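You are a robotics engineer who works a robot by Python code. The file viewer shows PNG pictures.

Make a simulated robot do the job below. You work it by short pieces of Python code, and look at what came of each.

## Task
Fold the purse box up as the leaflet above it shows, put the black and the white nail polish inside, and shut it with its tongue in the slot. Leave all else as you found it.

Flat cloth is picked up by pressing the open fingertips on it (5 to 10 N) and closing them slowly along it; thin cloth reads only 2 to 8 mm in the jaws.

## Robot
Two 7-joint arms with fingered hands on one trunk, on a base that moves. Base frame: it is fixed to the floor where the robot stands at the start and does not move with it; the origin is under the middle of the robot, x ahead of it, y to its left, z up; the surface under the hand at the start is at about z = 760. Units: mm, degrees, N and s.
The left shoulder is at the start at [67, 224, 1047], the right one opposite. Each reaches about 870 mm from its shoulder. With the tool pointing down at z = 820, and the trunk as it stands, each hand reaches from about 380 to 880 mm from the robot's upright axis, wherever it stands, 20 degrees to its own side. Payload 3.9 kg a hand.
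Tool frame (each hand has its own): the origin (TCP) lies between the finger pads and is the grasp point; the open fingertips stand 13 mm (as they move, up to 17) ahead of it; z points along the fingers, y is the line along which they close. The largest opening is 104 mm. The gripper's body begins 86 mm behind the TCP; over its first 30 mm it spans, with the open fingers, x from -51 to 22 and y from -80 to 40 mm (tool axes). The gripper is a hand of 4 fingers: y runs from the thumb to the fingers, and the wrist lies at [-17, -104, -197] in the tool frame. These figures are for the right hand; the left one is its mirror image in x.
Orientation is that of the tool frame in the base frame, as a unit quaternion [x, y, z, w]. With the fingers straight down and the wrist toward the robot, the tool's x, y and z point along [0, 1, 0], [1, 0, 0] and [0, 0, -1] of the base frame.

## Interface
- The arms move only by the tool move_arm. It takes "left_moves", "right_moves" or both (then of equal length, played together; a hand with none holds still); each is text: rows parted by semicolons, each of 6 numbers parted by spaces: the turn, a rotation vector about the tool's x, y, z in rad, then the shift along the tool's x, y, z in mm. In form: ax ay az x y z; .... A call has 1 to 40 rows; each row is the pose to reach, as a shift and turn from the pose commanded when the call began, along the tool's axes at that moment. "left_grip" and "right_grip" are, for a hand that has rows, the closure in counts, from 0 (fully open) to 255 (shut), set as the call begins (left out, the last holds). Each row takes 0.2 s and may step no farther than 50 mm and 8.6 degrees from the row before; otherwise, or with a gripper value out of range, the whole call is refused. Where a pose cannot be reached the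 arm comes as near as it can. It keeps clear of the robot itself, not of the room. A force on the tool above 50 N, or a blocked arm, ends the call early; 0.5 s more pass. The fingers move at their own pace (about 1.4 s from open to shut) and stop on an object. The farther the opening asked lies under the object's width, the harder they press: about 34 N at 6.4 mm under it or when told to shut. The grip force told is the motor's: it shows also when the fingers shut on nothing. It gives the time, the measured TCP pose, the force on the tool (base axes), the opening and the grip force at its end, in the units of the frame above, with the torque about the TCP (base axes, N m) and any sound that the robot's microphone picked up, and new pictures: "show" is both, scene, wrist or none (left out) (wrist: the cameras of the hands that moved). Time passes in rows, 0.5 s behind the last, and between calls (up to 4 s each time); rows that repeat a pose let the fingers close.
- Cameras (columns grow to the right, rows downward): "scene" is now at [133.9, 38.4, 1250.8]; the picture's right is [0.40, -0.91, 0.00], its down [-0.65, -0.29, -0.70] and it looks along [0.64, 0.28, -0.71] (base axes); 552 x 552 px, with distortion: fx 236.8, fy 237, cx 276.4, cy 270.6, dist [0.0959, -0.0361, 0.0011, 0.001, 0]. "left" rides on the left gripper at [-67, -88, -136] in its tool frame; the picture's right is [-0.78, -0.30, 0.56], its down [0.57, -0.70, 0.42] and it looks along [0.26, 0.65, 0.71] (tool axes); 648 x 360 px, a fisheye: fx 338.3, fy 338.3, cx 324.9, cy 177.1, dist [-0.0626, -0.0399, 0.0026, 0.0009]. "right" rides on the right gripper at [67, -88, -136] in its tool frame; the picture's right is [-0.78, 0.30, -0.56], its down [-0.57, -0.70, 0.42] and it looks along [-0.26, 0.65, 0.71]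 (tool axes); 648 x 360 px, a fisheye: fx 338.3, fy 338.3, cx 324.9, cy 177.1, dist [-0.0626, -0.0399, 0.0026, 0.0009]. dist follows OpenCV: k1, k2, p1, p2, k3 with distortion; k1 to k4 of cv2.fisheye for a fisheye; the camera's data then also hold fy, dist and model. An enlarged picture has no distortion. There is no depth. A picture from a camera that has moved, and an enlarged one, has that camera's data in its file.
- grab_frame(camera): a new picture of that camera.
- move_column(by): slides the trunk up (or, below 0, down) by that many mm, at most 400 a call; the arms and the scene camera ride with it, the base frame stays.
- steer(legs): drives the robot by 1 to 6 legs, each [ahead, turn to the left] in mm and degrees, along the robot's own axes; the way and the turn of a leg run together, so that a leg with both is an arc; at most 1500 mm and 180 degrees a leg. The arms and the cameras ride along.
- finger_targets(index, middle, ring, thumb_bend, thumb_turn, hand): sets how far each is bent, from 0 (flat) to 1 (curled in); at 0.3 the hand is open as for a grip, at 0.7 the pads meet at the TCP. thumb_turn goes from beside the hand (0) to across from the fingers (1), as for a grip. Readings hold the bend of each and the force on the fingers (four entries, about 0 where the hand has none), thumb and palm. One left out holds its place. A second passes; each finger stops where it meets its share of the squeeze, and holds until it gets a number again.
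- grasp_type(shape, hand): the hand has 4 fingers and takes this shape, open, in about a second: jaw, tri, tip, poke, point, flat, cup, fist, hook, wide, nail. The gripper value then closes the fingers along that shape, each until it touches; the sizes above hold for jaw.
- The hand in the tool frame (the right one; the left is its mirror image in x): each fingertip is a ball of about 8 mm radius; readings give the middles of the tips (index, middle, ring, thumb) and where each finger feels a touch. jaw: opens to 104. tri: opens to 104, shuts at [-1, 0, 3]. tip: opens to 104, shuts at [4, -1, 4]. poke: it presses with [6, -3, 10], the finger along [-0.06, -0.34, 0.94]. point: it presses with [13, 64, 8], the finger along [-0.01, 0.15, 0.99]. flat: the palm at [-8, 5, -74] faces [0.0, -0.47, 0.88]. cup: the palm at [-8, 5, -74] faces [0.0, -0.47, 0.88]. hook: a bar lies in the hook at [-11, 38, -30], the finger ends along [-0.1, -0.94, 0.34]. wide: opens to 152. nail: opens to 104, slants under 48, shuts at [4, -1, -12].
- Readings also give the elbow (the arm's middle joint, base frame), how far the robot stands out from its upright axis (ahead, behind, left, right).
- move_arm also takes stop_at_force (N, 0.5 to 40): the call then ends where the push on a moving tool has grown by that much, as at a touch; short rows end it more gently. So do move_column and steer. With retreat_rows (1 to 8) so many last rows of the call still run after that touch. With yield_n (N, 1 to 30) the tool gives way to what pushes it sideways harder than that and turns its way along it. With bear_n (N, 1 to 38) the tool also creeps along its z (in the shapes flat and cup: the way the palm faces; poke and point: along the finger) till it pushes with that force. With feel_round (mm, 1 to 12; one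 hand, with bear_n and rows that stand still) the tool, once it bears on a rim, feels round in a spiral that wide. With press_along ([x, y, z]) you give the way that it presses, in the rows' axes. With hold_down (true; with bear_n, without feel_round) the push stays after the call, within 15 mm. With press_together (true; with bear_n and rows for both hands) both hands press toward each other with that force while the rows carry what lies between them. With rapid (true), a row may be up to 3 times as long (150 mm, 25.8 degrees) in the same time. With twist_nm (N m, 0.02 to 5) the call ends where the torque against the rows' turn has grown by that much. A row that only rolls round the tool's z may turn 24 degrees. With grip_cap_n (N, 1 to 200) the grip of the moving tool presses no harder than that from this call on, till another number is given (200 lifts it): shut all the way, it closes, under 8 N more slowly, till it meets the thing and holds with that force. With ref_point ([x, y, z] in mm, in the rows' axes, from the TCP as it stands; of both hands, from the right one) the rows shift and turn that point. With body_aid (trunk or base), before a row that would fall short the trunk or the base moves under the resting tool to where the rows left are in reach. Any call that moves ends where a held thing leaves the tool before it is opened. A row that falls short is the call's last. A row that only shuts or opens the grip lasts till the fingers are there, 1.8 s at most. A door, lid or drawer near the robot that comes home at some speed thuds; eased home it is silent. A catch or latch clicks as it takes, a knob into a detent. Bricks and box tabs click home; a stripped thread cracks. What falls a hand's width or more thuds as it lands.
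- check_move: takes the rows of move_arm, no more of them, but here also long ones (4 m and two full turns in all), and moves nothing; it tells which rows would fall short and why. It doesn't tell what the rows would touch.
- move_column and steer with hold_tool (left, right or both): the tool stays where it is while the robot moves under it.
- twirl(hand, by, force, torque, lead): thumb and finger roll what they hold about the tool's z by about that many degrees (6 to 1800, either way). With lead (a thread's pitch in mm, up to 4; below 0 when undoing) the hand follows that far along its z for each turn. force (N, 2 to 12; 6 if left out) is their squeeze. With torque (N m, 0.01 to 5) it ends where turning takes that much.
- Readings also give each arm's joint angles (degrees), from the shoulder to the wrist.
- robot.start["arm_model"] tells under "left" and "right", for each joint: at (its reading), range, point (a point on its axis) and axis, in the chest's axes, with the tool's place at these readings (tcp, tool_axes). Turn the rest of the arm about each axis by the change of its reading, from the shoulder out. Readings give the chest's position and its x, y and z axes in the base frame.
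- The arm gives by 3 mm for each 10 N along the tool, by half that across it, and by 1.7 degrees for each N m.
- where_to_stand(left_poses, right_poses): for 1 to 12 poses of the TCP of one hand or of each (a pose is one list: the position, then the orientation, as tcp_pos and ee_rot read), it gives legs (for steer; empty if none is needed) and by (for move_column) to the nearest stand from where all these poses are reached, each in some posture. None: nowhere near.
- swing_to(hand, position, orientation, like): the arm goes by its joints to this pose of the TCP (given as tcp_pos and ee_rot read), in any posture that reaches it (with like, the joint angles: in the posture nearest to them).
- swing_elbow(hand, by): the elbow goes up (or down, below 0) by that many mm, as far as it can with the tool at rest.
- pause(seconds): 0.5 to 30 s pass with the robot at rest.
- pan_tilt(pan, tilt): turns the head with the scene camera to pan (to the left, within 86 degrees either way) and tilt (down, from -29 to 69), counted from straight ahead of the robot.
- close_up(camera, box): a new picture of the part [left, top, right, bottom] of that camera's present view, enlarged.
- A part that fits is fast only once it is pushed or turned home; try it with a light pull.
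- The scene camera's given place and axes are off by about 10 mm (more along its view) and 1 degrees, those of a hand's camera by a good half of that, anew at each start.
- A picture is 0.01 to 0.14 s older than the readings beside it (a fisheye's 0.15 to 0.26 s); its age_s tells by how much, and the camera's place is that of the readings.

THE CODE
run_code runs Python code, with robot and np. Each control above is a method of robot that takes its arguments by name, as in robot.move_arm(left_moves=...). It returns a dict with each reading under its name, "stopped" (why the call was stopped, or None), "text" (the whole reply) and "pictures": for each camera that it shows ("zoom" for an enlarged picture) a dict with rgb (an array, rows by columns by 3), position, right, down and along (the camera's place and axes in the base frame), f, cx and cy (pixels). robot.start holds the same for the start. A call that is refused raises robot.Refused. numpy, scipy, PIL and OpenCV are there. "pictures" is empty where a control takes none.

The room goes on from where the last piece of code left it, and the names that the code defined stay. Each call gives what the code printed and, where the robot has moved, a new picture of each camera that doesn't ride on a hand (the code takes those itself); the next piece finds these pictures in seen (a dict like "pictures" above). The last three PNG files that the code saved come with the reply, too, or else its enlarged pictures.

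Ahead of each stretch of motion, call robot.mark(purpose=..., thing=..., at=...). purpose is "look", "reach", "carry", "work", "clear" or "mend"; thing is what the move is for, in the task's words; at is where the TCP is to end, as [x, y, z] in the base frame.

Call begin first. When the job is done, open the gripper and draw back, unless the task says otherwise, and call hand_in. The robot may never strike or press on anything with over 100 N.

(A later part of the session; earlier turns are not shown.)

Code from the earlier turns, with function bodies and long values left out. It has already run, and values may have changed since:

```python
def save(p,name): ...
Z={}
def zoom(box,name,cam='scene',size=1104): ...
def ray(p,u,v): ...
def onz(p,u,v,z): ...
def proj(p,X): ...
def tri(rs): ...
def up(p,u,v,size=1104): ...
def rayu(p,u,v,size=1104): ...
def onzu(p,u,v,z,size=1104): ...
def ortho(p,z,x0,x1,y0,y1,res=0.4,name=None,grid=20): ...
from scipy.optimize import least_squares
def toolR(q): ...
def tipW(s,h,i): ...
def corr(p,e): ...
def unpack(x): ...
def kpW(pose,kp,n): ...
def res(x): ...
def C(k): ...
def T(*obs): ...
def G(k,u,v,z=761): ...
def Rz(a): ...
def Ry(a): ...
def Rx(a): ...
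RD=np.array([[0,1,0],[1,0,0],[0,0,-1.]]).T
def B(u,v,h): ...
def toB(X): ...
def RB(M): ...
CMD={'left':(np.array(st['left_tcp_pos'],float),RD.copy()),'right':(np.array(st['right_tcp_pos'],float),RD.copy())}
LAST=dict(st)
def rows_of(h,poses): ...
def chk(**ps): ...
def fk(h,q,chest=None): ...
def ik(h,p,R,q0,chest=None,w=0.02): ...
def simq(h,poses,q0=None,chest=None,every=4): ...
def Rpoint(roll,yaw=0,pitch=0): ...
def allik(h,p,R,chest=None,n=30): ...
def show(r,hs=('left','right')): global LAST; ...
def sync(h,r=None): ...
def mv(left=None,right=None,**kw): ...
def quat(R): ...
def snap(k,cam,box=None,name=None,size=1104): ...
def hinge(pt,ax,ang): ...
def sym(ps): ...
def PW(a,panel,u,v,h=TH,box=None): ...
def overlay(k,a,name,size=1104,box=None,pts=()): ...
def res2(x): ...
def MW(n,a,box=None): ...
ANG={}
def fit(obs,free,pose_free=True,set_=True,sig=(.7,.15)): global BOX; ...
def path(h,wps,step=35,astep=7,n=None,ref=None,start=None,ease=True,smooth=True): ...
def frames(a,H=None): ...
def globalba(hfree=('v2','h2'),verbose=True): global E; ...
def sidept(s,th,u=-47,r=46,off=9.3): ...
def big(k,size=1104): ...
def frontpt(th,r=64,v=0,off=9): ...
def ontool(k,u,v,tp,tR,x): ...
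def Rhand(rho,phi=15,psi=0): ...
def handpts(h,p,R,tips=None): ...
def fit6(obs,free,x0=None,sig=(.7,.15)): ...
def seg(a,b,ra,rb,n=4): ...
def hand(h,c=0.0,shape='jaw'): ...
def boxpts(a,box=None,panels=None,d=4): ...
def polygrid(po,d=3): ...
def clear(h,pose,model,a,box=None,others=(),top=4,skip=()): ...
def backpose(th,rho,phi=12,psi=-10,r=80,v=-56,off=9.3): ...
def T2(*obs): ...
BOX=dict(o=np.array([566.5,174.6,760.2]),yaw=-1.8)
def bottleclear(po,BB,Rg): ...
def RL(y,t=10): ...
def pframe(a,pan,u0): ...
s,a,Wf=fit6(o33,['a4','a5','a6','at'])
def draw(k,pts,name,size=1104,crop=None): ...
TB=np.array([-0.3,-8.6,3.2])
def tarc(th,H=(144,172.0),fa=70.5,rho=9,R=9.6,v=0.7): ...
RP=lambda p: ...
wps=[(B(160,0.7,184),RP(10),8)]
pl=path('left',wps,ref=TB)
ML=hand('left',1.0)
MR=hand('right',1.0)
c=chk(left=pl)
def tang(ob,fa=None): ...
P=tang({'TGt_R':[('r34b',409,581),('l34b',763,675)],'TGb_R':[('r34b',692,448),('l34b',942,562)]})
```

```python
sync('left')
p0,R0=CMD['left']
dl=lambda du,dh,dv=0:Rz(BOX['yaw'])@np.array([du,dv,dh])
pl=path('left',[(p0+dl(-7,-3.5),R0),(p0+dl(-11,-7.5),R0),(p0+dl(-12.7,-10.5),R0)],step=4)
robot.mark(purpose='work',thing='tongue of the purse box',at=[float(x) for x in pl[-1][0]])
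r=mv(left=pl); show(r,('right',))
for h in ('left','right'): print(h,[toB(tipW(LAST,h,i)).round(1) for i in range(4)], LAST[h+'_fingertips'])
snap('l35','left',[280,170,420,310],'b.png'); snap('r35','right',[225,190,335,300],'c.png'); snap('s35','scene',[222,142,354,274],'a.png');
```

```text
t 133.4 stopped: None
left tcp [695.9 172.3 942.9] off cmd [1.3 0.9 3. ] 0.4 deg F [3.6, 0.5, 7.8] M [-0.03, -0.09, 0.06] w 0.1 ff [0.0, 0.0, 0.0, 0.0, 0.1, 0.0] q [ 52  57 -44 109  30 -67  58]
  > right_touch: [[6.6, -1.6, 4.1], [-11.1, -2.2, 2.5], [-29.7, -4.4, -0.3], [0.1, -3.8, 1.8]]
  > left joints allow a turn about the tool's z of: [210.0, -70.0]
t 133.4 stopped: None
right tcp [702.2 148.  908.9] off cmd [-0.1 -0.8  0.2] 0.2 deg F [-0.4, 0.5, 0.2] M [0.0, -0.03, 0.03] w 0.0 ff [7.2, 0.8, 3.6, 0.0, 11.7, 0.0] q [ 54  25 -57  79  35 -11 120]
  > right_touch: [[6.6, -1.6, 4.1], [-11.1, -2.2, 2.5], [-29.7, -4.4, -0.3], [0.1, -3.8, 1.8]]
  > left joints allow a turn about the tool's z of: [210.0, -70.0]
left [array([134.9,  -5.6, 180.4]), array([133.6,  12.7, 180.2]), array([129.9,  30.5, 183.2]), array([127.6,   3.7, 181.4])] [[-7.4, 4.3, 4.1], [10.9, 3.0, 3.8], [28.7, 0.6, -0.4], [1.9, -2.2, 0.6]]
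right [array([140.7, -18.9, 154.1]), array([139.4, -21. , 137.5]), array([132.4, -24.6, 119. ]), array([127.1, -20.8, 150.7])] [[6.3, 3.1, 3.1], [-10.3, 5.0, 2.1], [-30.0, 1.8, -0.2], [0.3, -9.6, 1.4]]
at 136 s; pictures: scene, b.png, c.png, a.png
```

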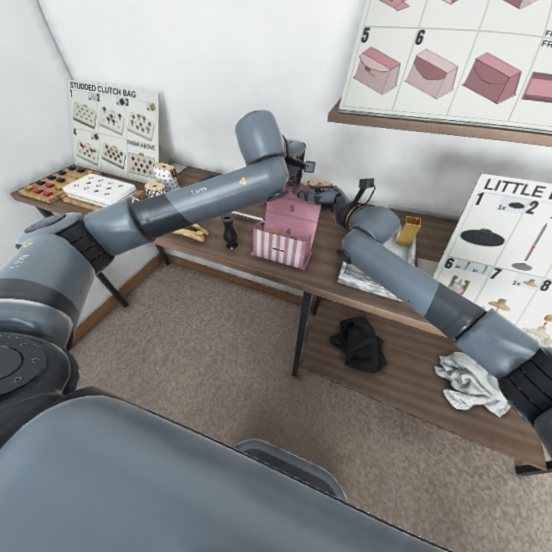

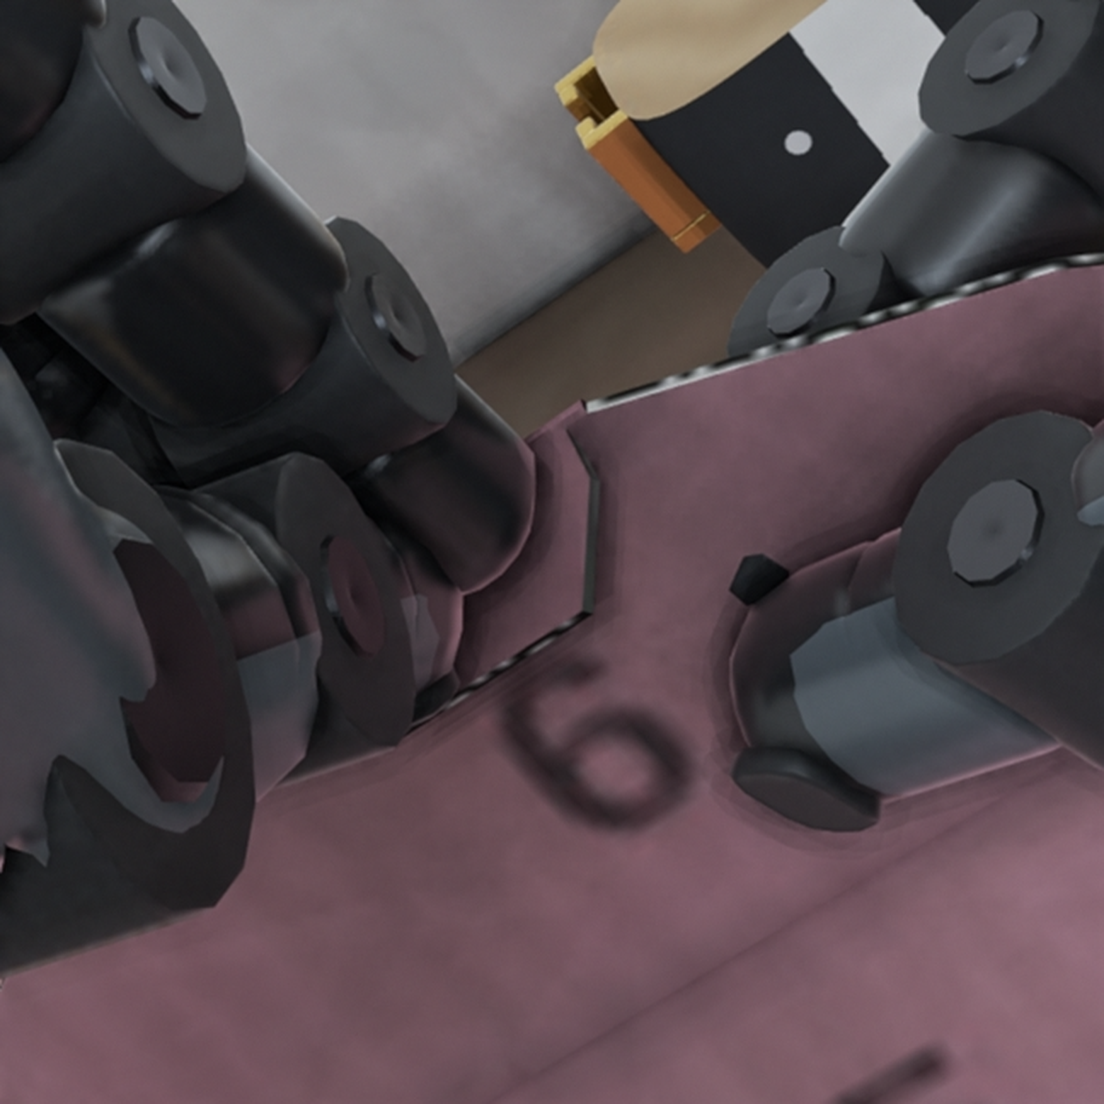

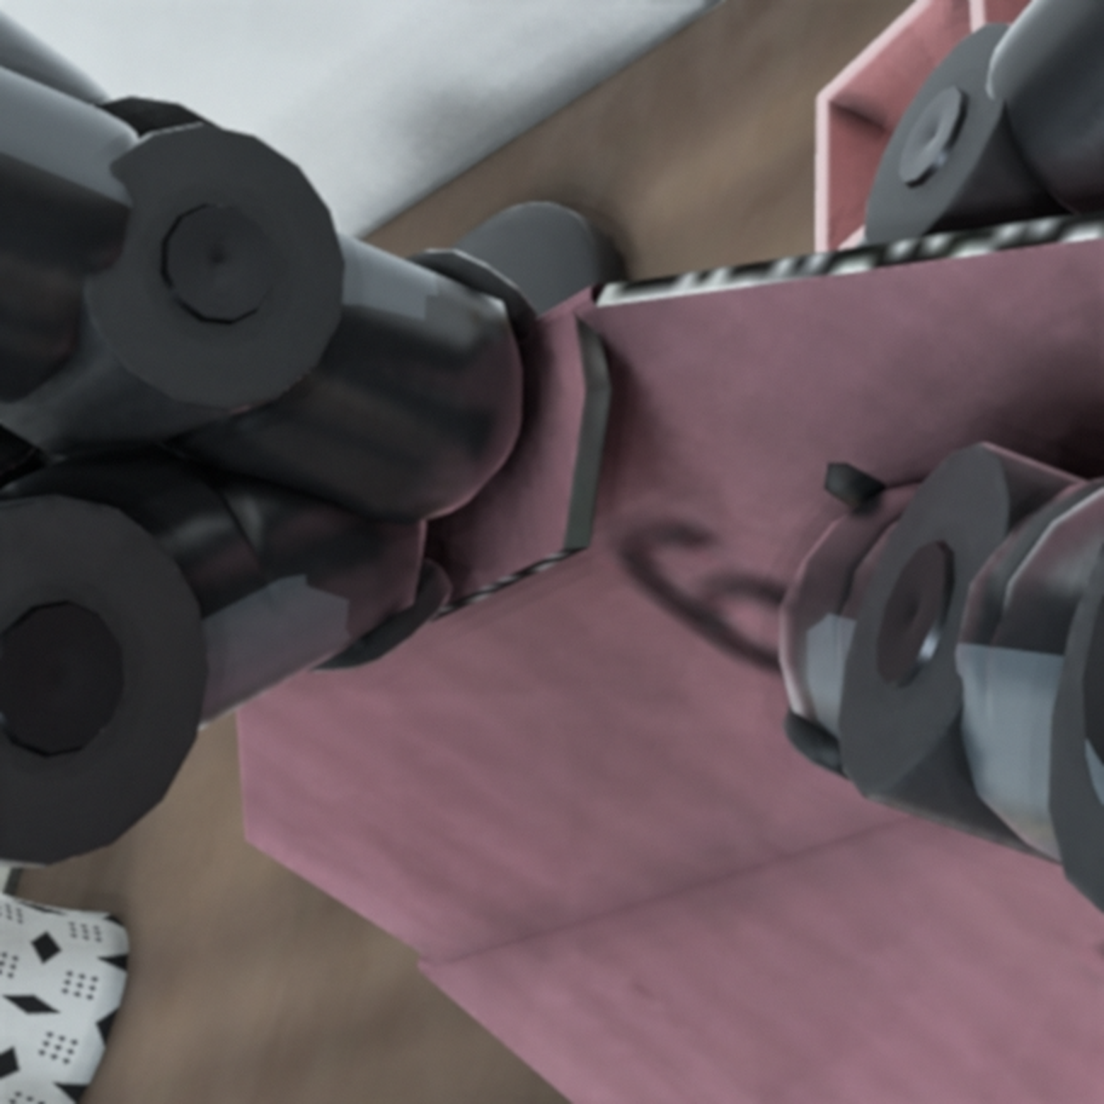

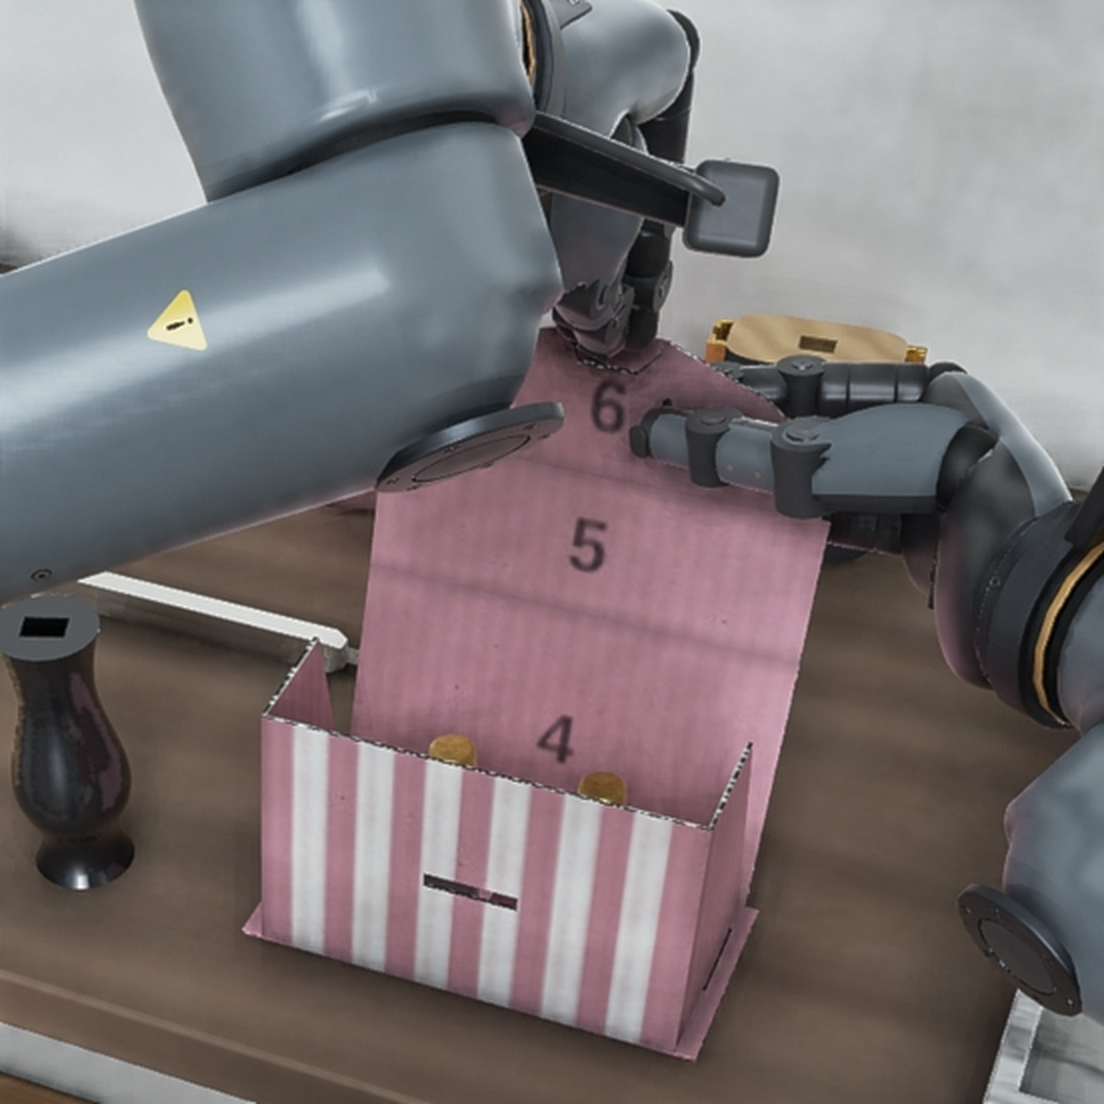

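```python
P=tang({'TGt_R':[('r35',566,550),('l35',583,612)],'TGb_R':[('r35',577,316),('l35',566,431)]})
P=tang({'TGt_R':[('r35',589,547),('l35',594,612)],'TGb_R':[('r35',594,303),('l35',586,413)]})
def tfit(keys,obs,H0=(144,2,171),phi0=190):
    # obs: (key,u,v,along,across,thick) tongue points; unknown hinge (u,v,h) and direction
    def f(x):
        t=np.radians(x[3]); d=np.array([np.cos(t),0,np.sin(t)]); n=np.array([np.sin(t),0,-np.cos(t)]); r=[]
        for k,u,v,al,ac,th in obs:
            X=x[:3]+al*d+np.array([0,ac,0])+th*n; p=C(k); o,dr=rayu(p,u,v)[:2]; w=B(*X)-o; r+=list(w-np.dot(w,dr)*dr/np.dot(dr,dr))
        return np.r_[r,(x[:3]-H0)/5]
    s=least_squares(f,np.r_[H0,phi0]); return s.x.round(1),round(s.cost,2)
ob=[('r35',566,550,12.8,-9.9,.8),('r35',589,547,12.8,-9.9,-.8),('r35',577,316,0,-15,.8),('l35',583,612,12.8,-9.9,.8),('l35',566,431,0,-15,.8),('l35',594,612,12.8,-9.9,-.8)]
print(tfit(0,ob),tfit(0,ob[:3]),tfit(0,ob[3:]))
```

```text
TGt_R [130.2  -6.9 165.4] [0.0, 0.0]
TGb_R [142.  -11.8 170.6] [0.0, 0.0]
tongue dir -156.2 len 12.9
TGt_R [130.8  -7.2 164.1] [0.0, 0.0]
TGb_R [142.2 -13.8 170.7] [0.0, 0.0]
tongue dir -149.7 len 13.1
(array([142.2,   3. , 170.1, 205. ]), np.float64(0.16)) (array([142. ,   2.6, 170.2, 204.7]), np.float64(0.1)) (array([142.8,   3.3, 169.7, 206.8]), np.float64(0.13))
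at 136 s; pictures: none, as the robot has not moved
```

```python
p0,R0=CMD['left']
pl=path('left',[(p0+dl(2,12),R0),(p0+dl(22,27),RP(14))],step=12)
robot.mark(purpose='clear',thing='tongue of the purse box',at=[float(x) for x in pl[-1][0]])
r=mv(left=pl); show(r,('right',))
for h in ('left','right'): print(h,[toB(tipW(LAST,h,i)).round(1) for i in range(4)], LAST[h+'_fingertips'])
snap('l36','left',[290,210,430,350],'b.png'); snap('r36','right',[225,190,335,300],'c.png'); snap('s36','scene',[222,142,354,274],'a.png');
```

```text
t 137.2 stopped: None
left tcp [715.  171.6 966.1] off cmd [-1.6  0.9 -0.8] 0.2 deg F [0.5, 0.1, 0.3] M [-0.01, 0.0, 0.0] w 0.1 ff [0.1, 0.0, 0.0, 0.0, 0.0, 0.0] q [ 60  53 -44  99  41 -73  51]
  > right_touch: [[7.9, -1.4, 4.3], [-10.5, -2.5, 3.1], [-28.8, -4.3, -2.6], [-1.3, -3.8, 2.4]]
  > left joints allow a turn about the tool's z of: [110.0, -120.0]
t 137.2 stopped: None
right tcp [702.6 148.  908.9] off cmd [ 0.3 -0.8  0.2] 0.2 deg F [0.8, 1.0, 0.3] M [0.02, -0.02, 0.02] w 0.0 ff [8.0, 0.7, 2.5, 0.0, 11.0, 0.0] q [ 54  25 -57  79  35 -11 120]
  > right_touch: [[7.9, -1.4, 4.3], [-10.5, -2.5, 3.1], [-28.8, -4.3, -2.6], [-1.3, -3.8, 2.4]]
  > left joints allow a turn about the tool's z of: [110.0, -120.0]
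left [array([153.7,  -5.7, 202.9]), array([152.3,  12.6, 203. ]), array([152.3,  31.6, 206. ]), array([147.1,   3.5, 204.9])] [[-7.4, 4.3, 4.1], [10.9, 3.0, 3.8], [29.9, 3.8, 0.9], [1.8, -1.6, 0.6]]
right [array([142.3, -17.6, 154.4]), array([138.6, -19.8, 136.7]), array([131.8, -24.7, 119.6]), array([126.8, -19.5, 150.1])] [[6.9, 4.2, 4.3], [-11.2, 4.0, 3.3], [-29.6, 0.7, -0.4], [-0.4, -10.2, 2.7]]
at 137 s; pictures: scene, b.png, c.png, a.png
```

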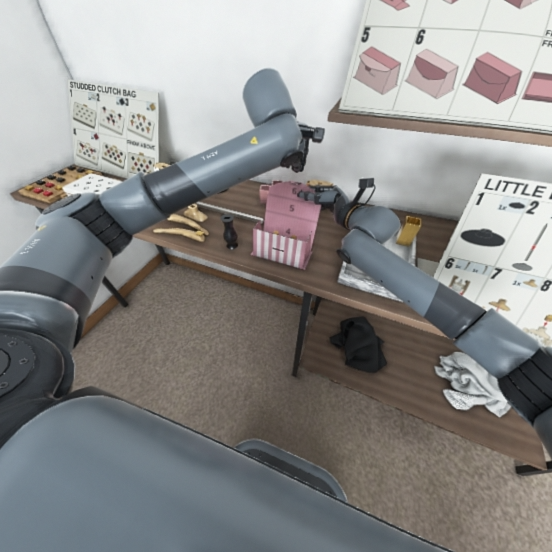

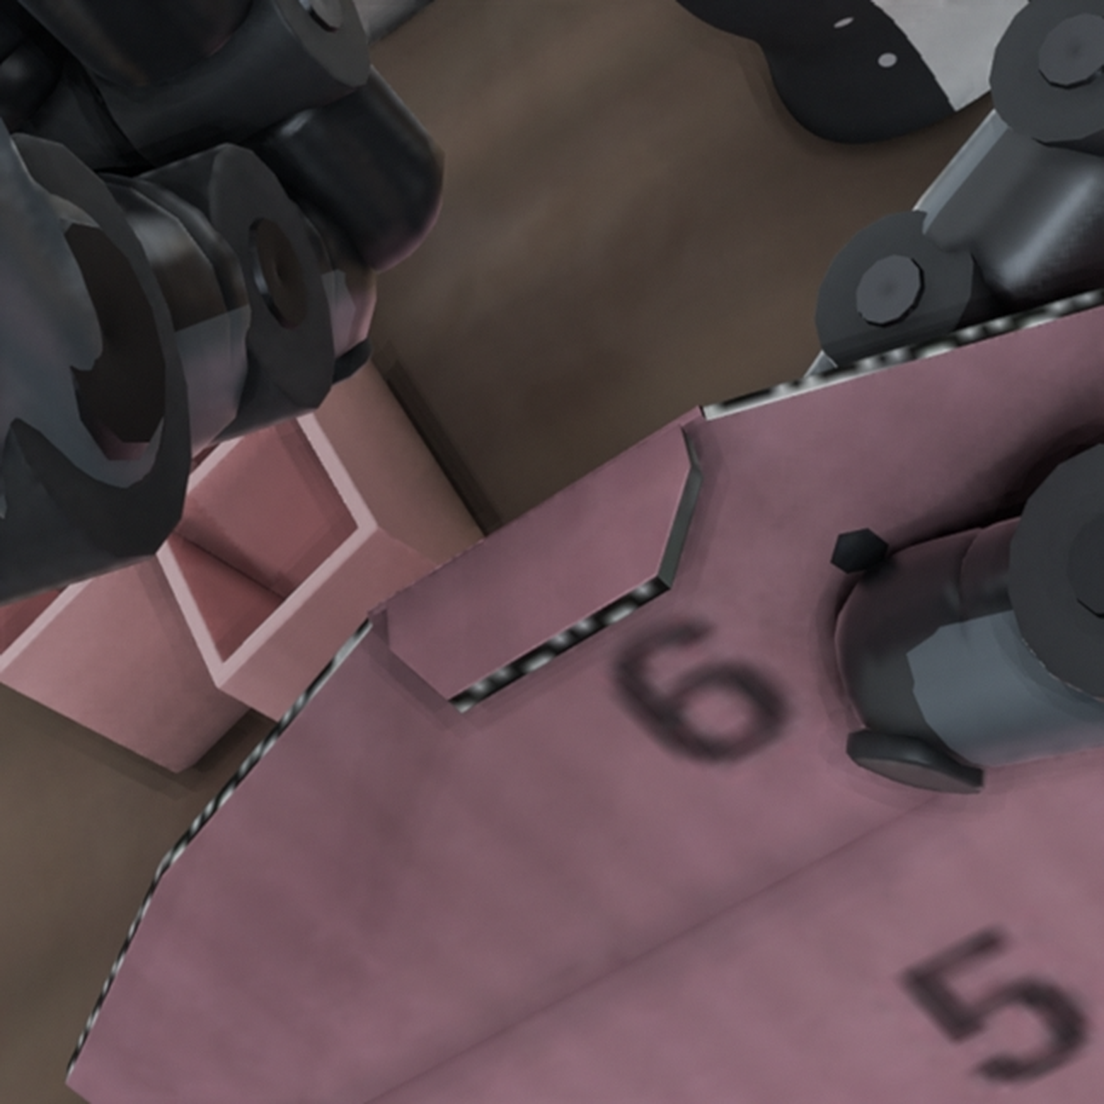

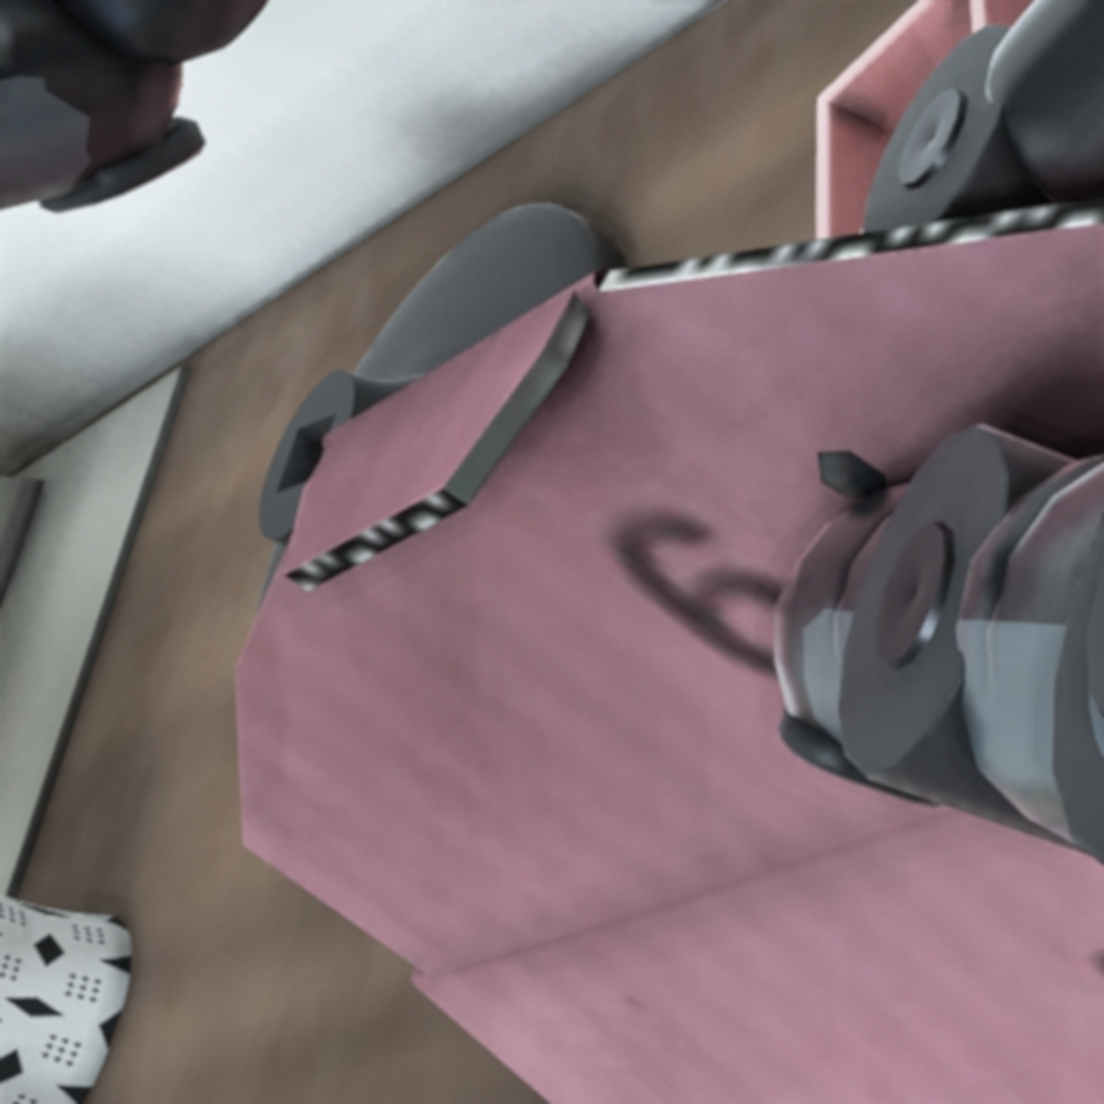

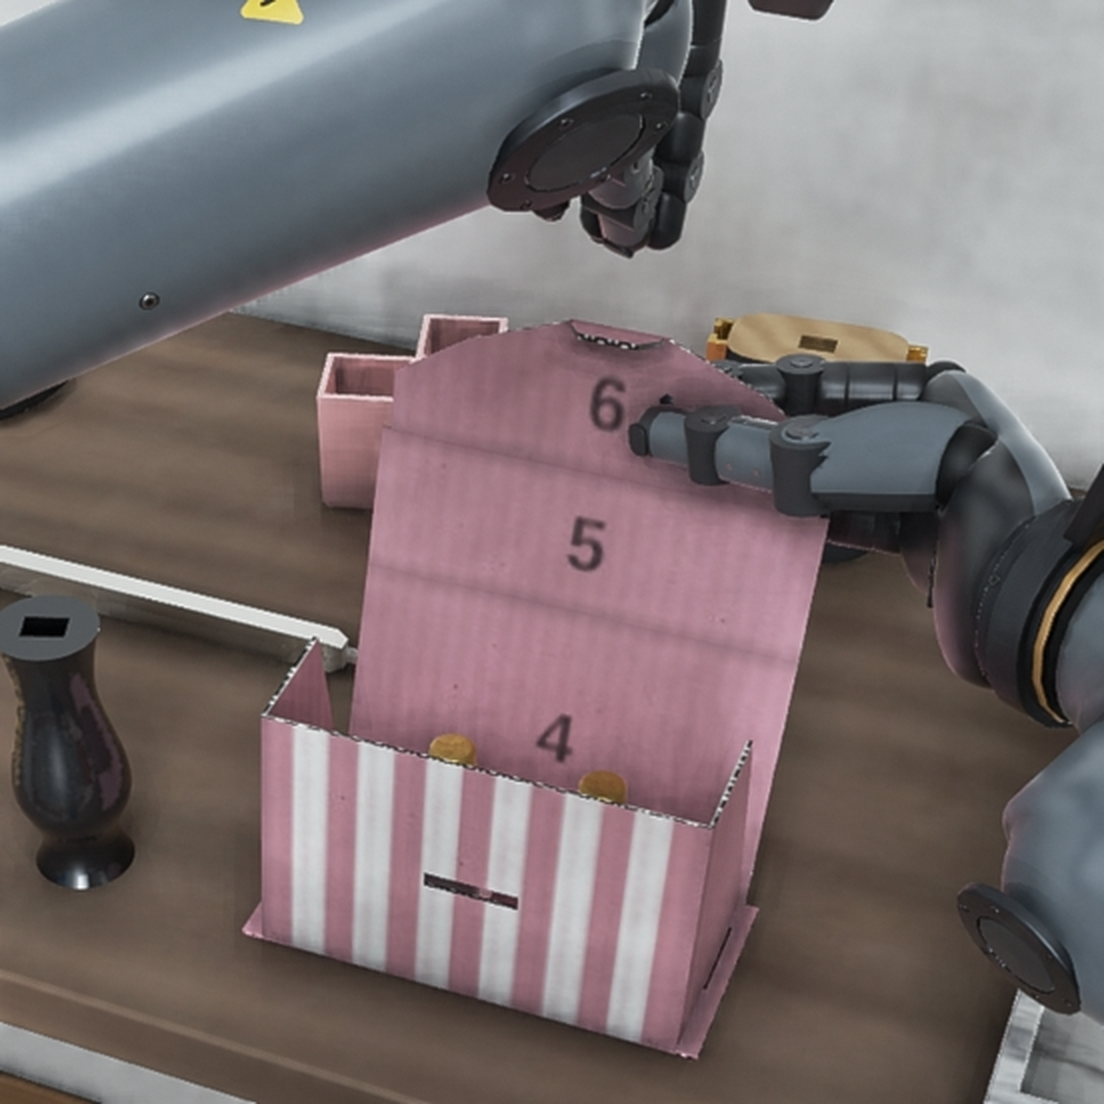

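```python
ob=[('r36',446,489,12.8,-9.9,.8),('r36',467,503,12.8,-9.9,-.8),('r36',286,575,12.8,9.9,.8),('r36',309,591,12.8,9.9,-.8),('r36',574,293,0,-15,.8),
    ('l36',659,575,12.8,-9.9,.8),('l36',670,587,12.8,-9.9,-.8),('l36',450,700,12.8,9.9,.8),('l36',461,713,12.8,9.9,-.8),('l36',683,428,0,-15,.8),('l36',385,606,0,15,.8)]
print(tfit(0,ob,phi0=165),tfit(0,ob[:5],phi0=165),tfit(0,ob[5:],phi0=165))
P=tang({'TGt_R':[('r36',446,489),('l36',659,575)],'TGb_R':[('r36',574,293),('l36',683,428)],'F6c_L':[('r36',244,843),('l36',68,1080)],'F6m_L':[('r36',237,664),('l36',160,879)]})
o36={'l36':{'TGt_R':(670,587),'TGt_L':(461,713),'F6c_L':(68,1080),'F6m_L':(161,880)},
     'r36':{'TGt_L':(309,591),'TGt_R':(467,503),'F6m_L':(237,664),'F6c_L':(244,843),'T5_L':(412,979)},
     's36':{'F6c_L':(395,373),'T5_L':(383,426),'C5_L':(368,566),'C5_R':(797,663),'FF_L':(242,932),'FF_R':(698,1058),'FB_R':(758,910),'H2f_L':(263,715),'H2f_R':(710,828)}}
ANG['at']=95
s,a,Wf=fit6(o36,['a4','a5','a6','at'])
```

```text
(array([143.1,   4.5, 170.2, 168.7]), np.float64(2.04)) (array([141.8,   2.7, 170.6, 167.9]), np.float64(0.17)) (array([141.8,   3.4, 172.6, 167.1]), np.float64(0.43))
TGt_R [130.8  -5.7 173.5] [0.5, 0.5]
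TGb_R [143.  -10.9 170.9] [0.4, 0.4]
F6c_L [135.4  81.3 144.9] [0.7, 0.7]
F6m_L [139.8  56.7 159.2] [0.4, 0.4]
tongue dir 168.0 len 12.5
pos [565.5 177.2 761.8] yaw,pitch,roll [-1.1  0.8  0.4] {'a4': 67.1, 'a5': 2.8, 'a6': 6.4, 'at': 93.0} cost 21.1/58
at 137 s; pictures: none, as the robot has not moved
```

```python
sync('left'); sync('right')
ANG.update(a4=69,a5=0,a6=0,at=93)
TC=np.array([1.8,0.,2.5])   # middle of the left fingertip cluster
RG=Rhand(0,20,0)
pR=[CMD['right']]*1+path('right',[(B(128,-55,143),Rhand(10,6),22),(B(100,-90,112),Rhand(6,12),30),(B(62,-98,66),Rhand(1,19),30),(B(51,-84,50),RG,16),(B(51,-60,42),RG,12)])
pL=path('left',[(B(166,3,190),RP(8),9),(B(165,3,172),RP(5),9),(B(148,3,168),RP(5),10),(B(122,3,170),RP(5),10)],ref=TC)
print(len(pR),len(pL))
MRo=hand('right',0.0)
for i in range(max(len(pR),len(pL))):
    qr=pR[min(i,len(pR)-1)]; ql=pL[min(i,len(pL)-1)]
    u=toB(ql[0]+ql[1]@TC)[0]; f=np.clip((158-u)/36,0,1) if i>4 else 0
    aa=dict(ANG,a4=69+9.5*f,a5=4.4*f,a6=1.7*f)
    c=max(0,1-(i*0.2+0.25)/1.4)
    print(i,toB(qr[0]).round(0),'R:',clear('right',qr,hand('right',c),aa,others=[(ql,ML)]),'| L',toB(ql[0]+ql[1]@TC).round(0),clear('left',ql,ML,aa,top=2))
n=max(len(pR),len(pL)); pad=lambda p:list(p)+[p[-1]]*(n-len(p))
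c=chk(left=pad(pL),right=pad(pR))
```

```text
12 11
0 [137. -22. 149.] R: th3/flap 8, idx3/tongue 13, ring3/top 15, idx3/other idx3 35 | L [154.   3. 201.] th3/tongue 18, th3/flap 19
1 [135. -33. 148.] R: idx3/flap 14, idx3/tongue 21, th3/top 21, idx3/other idx3 35 | L [163.   3. 196.] th3/tongue 16, th3/flap 16
2 [129. -53. 143.] R: idx3/flap 16, mid3/top 22, idx3/tongue 37, ring2/back 40 | L [166.   3. 190.] th3/tongue 13, th3/flap 13
3 [116. -76. 131.] R: idx3/flap 14, mid3/top 20, ring3/back 33, th3/sideR 44 | L [166.   3. 181.] th3/tongue 6, th3/flap 6
4 [ 99. -91. 110.] R: idx3/top 14, idx3/flap 16, th3/sideR 23, mid3/back 29 | L [165.   3. 172.] th3/tongue 2, th3/flap 2
5 [ 78. -96.  86.] R: th3/sideR 10, th3/front 11, idx3/top 12, idx3/back 18 | L [158.   3. 169.] th3/tongue -4, th3/flap -4
6 [ 62. -98.  65.] R: ring1/tray 6, idx3/back 13, idx3/top 14, th3/front 16 | L [147.   3. 168.] th3/tongue -9, th3/flap -9
7 [ 53. -89.  53.] R: ring1/tray -1, idx3/back 7, ring3/table 12, th3/front 13 | L [137.   3. 168.] th3/flap -8, th3/tongue -8
8 [ 51. -78.  47.] R: palm/tray -3, idx3/back 4, ring3/table 6, th3/front 9 | L [128.   3. 169.] th3/flap -8, th3/tongue -7
9 [ 51. -67.  43.] R: palm/tray -3, idx2/back 1, ring3/table 2, th3/front 5 | L [123.   3. 170.] th3/flap -7, th3/tongue -6
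10 [ 51. -61.  42.] R: idx2/back -3, palm/tray -0, ring3/table 1, th2/front 3 | L [122.   3. 170.] th3/flap -7, th3/tongue -7
11 [ 51. -60.  42.] R: idx2/back -4, palm/tray -0, ring3/table 1, th2/front 2 | L [122.   3. 170.] th3/flap -7, th3/tongue -7
every row is in reach
left fingertips at the last pose, as now bent (base frame): [[693.0, 164.0, 929.0], [693.0, 182.0, 929.0], [694.0, 201.0, 933.0], [687.0, 173.0, 931.0]]
right fingertips at the last pose, as now bent (base frame): [[619.0, 118.0, 807.0], [618.0, 111.0, 790.0], [615.0, 102.0, 773.0], [604.0, 115.0, 800.0]]
at 137 s; pictures: scene
```

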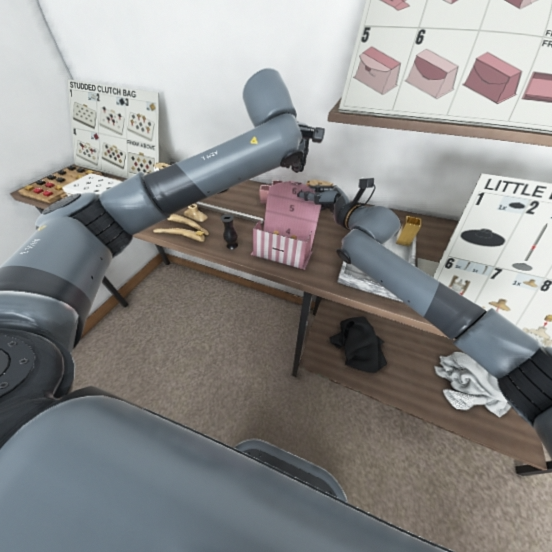

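```python
RG=Rhand(0,31,0)
pR=[CMD['right']]*1+path('right',[(B(128,-55,143),Rhand(10,10),22),(B(100,-88,116),Rhand(6,20),30),(B(63,-94,76),Rhand(1,29),28),(B(52,-81,57),RG,16),(B(51,-61,44),RG,12)])
pL=path('left',[(B(166,3,190),RP(8),9),(B(165,3,172),RP(5),9),(B(148,3,168),RP(5),11),(B(119,3,170),RP(5),11)],ref=TC)
print(len(pR),len(pL))
for i in range(max(len(pR),len(pL))):
    qr=pR[min(i,len(pR)-1)]; ql=pL[min(i,len(pL)-1)]
    u=toB(ql[0]+ql[1]@TC)[0]; f=np.clip((158-u)/36,0,1.2) if i>4 else 0
    aa=dict(ANG,a4=69+9.5*f,a5=4.4*f,a6=1.7*f)
    c=max(0,1-(i*0.2+0.25)/1.4)
    print(i,toB(qr[0]).round(0),'R:',clear('right',qr,hand('right',c),aa,others=[(ql,ML)],top=5))
ac=dict(ANG,a4=101,a5=79,a6=79.5)
print('closed',clear('right',(B(39,-59,43),RG),hand('right',.38),ac,top=7))
n=max(len(pR),len(pL)); pad=lambda p:list(p)+[p[-1]]*(n-len(p))
c=chk(left=pad(pL),right=pad(pR))
```

```text
12 11
0 [137. -22. 149.] R: th3/flap 8, idx3/tongue 13, ring3/top 15, idx3/other idx3 35, ring3/back 40
1 [136. -33. 148.] R: idx3/flap 14, th3/top 21, idx3/tongue 21, idx3/other idx3 35, ring3/back 44
2 [129. -53. 144.] R: idx3/flap 16, mid3/top 22, idx3/tongue 36, ring2/back 41, idx3/other idx3 46
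3 [116. -75. 132.] R: idx3/flap 13, mid3/top 19, ring3/back 34, th3/sideR 45, idx3/tongue 58
4 [ 98. -89. 114.] R: idx3/top 12, idx3/flap 13, th3/sideR 25, mid3/back 29, th3/front 39
5 [ 77. -93.  93.] R: idx3/top 7, th3/sideR 9, th3/front 10, mid3/back 18, idx3/flap 22
6 [ 62. -94.  75.] R: idx3/top 9, idx3/back 9, th3/front 13, th3/sideR 13, ring1/tray 25
7 [ 54. -86.  62.] R: idx3/back 4, idx3/top 6, th3/front 12, th3/sideR 12, ring1/tray 20
8 [ 52. -77.  53.] R: idx2/back 1, idx2/top 7, th3/front 9, th3/sideR 9, ring3/table 15
9 [ 51. -67.  47.] R: idx2/back -2, th3/front 6, th3/sideR 6, idx2/top 7, ring3/table 9
10 [ 51. -62.  44.] R: idx2/back -5, th2/front 4, th2/sideR 4, idx1/top 6, ring3/table 6
11 [ 51. -61.  44.] R: idx2/back -5, th2/front 3, th2/sideR 3, idx1/top 5, ring3/table 6
closed ring3/back -5, ring3/sideR -2, th2/front 1, ring3/floor 5, th2/flap 6, ring3/table 7, idx1/top 10
every row is in reach
left fingertips at the last pose, as now bent (base frame): [[690.0, 164.0, 929.0], [690.0, 182.0, 929.0], [691.0, 201.0, 933.0], [684.0, 174.0, 931.0]]
right fingertips at the last pose, as now bent (base frame): [[619.0, 118.0, 807.0], [618.0, 108.0, 793.0], [615.0, 96.0, 778.0], [604.0, 114.0, 802.0]]
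at 137 s; pictures: scene
```

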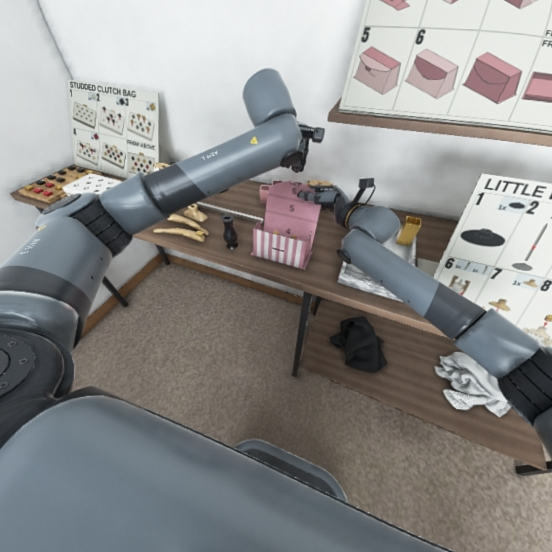

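```python
RG=Rhand(0,27,0)
pR=[CMD['right']]*1+path('right',[(B(128,-55,143),Rhand(10,10),22),(B(100,-89,116),Rhand(6,19),30),(B(64,-95,75),Rhand(1,26),28),(B(53,-82,56),RG,16),(B(51,-64,45),RG,12)])
pL=path('left',[(B(167,3,190),RP(8),9),(B(166,3,172),RP(5),10),(B(148,3,168),RP(5),12),(B(116,3,170),RP(5),12)],ref=TC)
print(len(pR),len(pL))
n=max(len(pR),len(pL)); pad=lambda p:list(p)+[p[-1]]*(n-len(p))
c=chk(left=pad(pL),right=pad(pR))
if 'short' not in c['text']:
    robot.mark(purpose='reach',thing='purse box',at=[float(x) for x in pR[-1][0]])
    r=mv(left=pL,right=pR,right_grip=0,stop_at_force=None) if False else mv(left=pL,right=pR,right_grip=0)
    for h in ('left','right'): print(h,[toB(tipW(LAST,h,i)).round(1) for i in range(4)], LAST[h+'_fingertips'])
    snap('l37','left',None,'b.png',1296); snap('r37','right',None,'c.png',1296); snap('s37','scene',[222,160,362,300],'a.png');
```

```text
12 11
every row is in reach
left fingertips at the last pose, as now bent (base frame): [[687.0, 165.0, 929.0], [687.0, 183.0, 929.0], [688.0, 202.0, 933.0], [681.0, 174.0, 931.0]]
right fingertips at the last pose, as now bent (base frame): [[618.0, 115.0, 809.0], [618.0, 106.0, 793.0], [615.0, 94.0, 778.0], [604.0, 111.0, 803.0]]
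t 140.1 stopped: None
left tcp [683.6 171.5 930.8] off cmd [ 1.3 -0.7 -1.9] 0.3 deg F [0.5, -0.9, 0.1] M [-0.02, 0.01, 0.02] w 0.1 ff [0.1, 0.1, 0.1, 0.1, 0.3, 0.1] q [ 59  54 -44 102  47 -78  51]
right tcp [613.4 109.7 804.6] off cmd [-2.1  0.7 -0.6] 0.2 deg F [-0.4, -0.7, -0.3] M [-0.01, -0.01, -0.02] w 95.6 ff [0.0, 0.0, 0.0, 0.0, 0.0, 0.1] q [ 42  35 -62  97  15 -22 115]
  > left joints allow a turn about the tool's z of: [110.0, -120.0]
  > right joints allow a turn about the tool's z of: [150.0, -110.0]
left [array([121.8,  -6.8, 166.9]), array([120.5,  11.5, 167.1]), array([121. ,  30.5, 170.1]), array([115.9,   1.9, 169.7])] [[-7.4, 4.3, 4.1], [10.9, 3.0, 3.8], [29.9, 3.8, 0.9], [1.3, -1.3, 0.8]]
right [array([104.9, -54.2,  53.4]), array([109. , -64. ,  33.4]), array([109.5, -79.2,  13.8]), array([-11.1, -62.8,  43.9])] [[12.0, 56.0, 4.1], [-10.2, 60.1, 4.4], [-34.6, 60.5, -0.3], [0.0, -60.0, 0.8]]
at 142 s; pictures: scene, b.png, c.png, a.png
```

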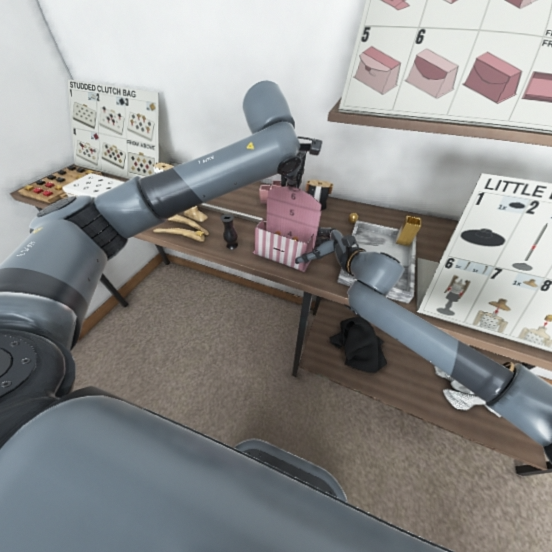

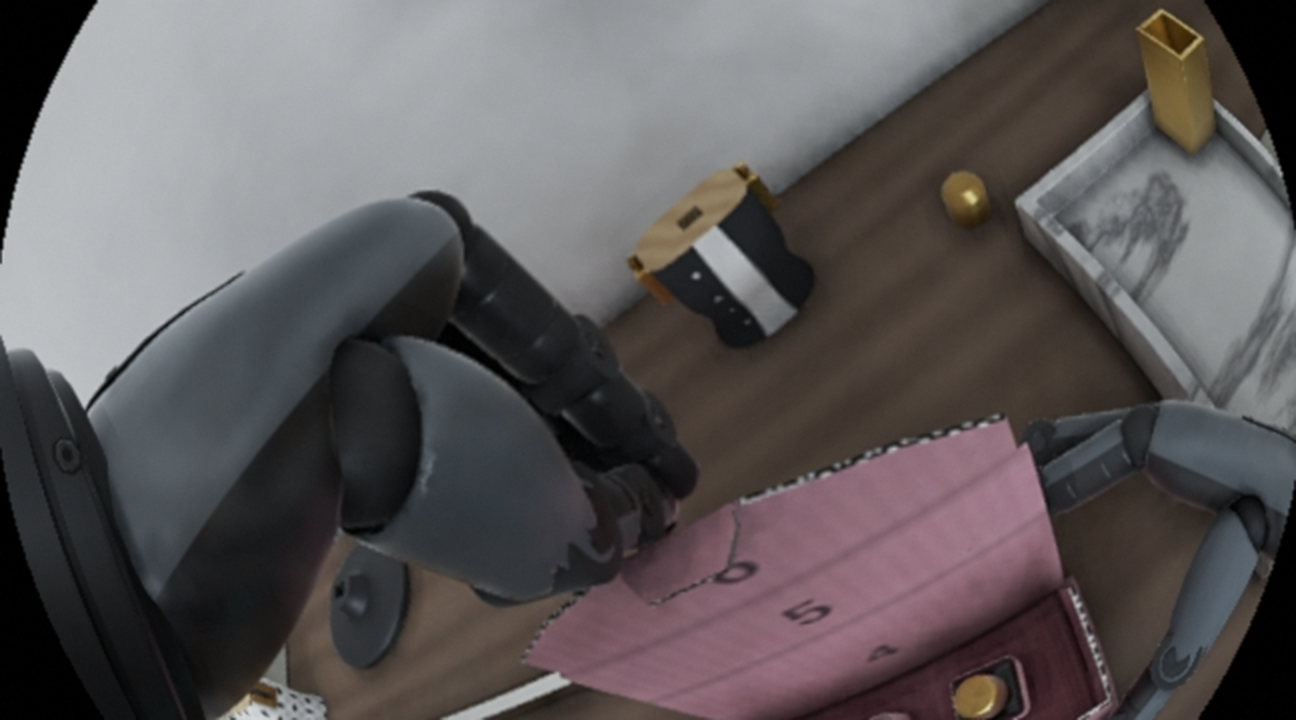

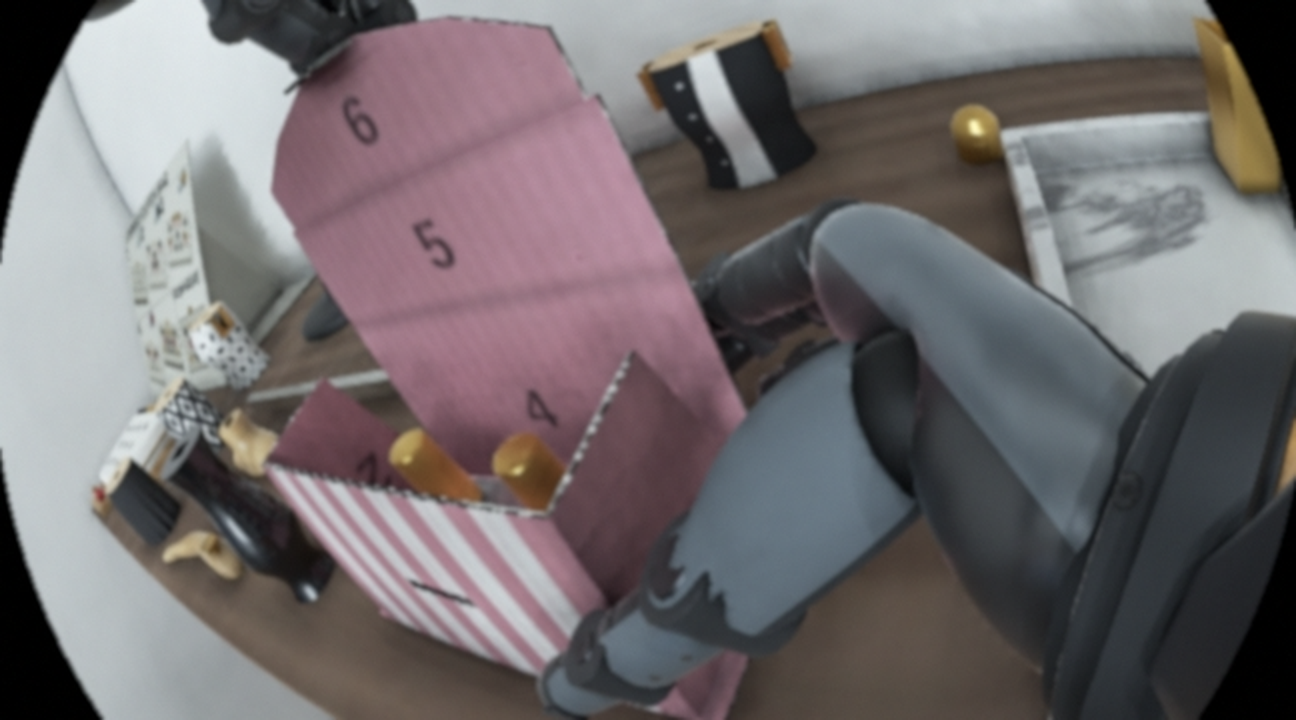

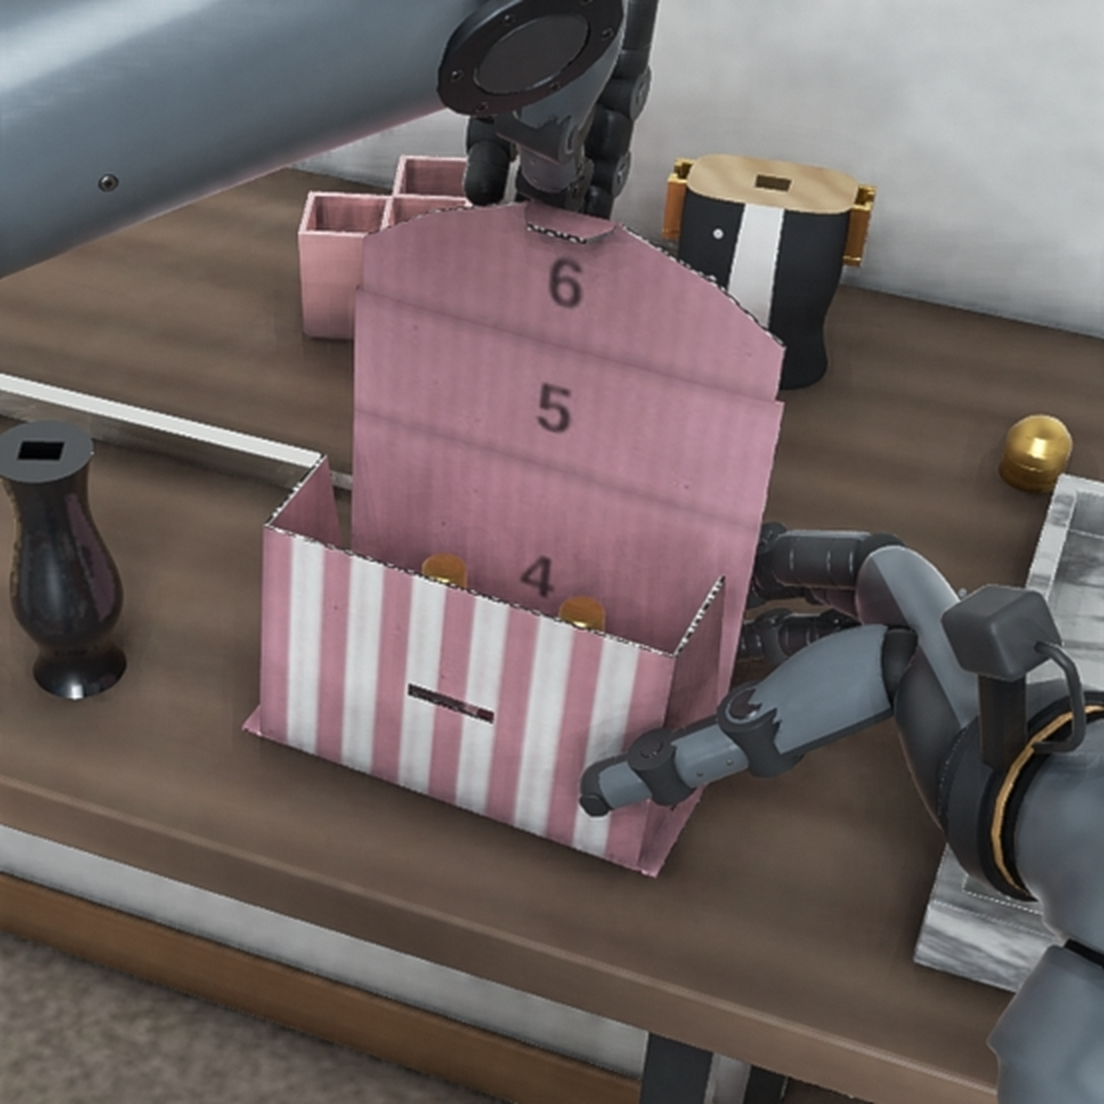

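```python
snap('r37z','right',[110,0,420,360],'c.png'); snap('l37z','left',[250,180,590,360],'b.png')
print(Z['r37z']['rgb'].shape,Z['l37z']['rgb'].shape)
```

```text
(648, 648, 3) (648, 648, 3)
at 145 s; pictures: c.png, b.png
```

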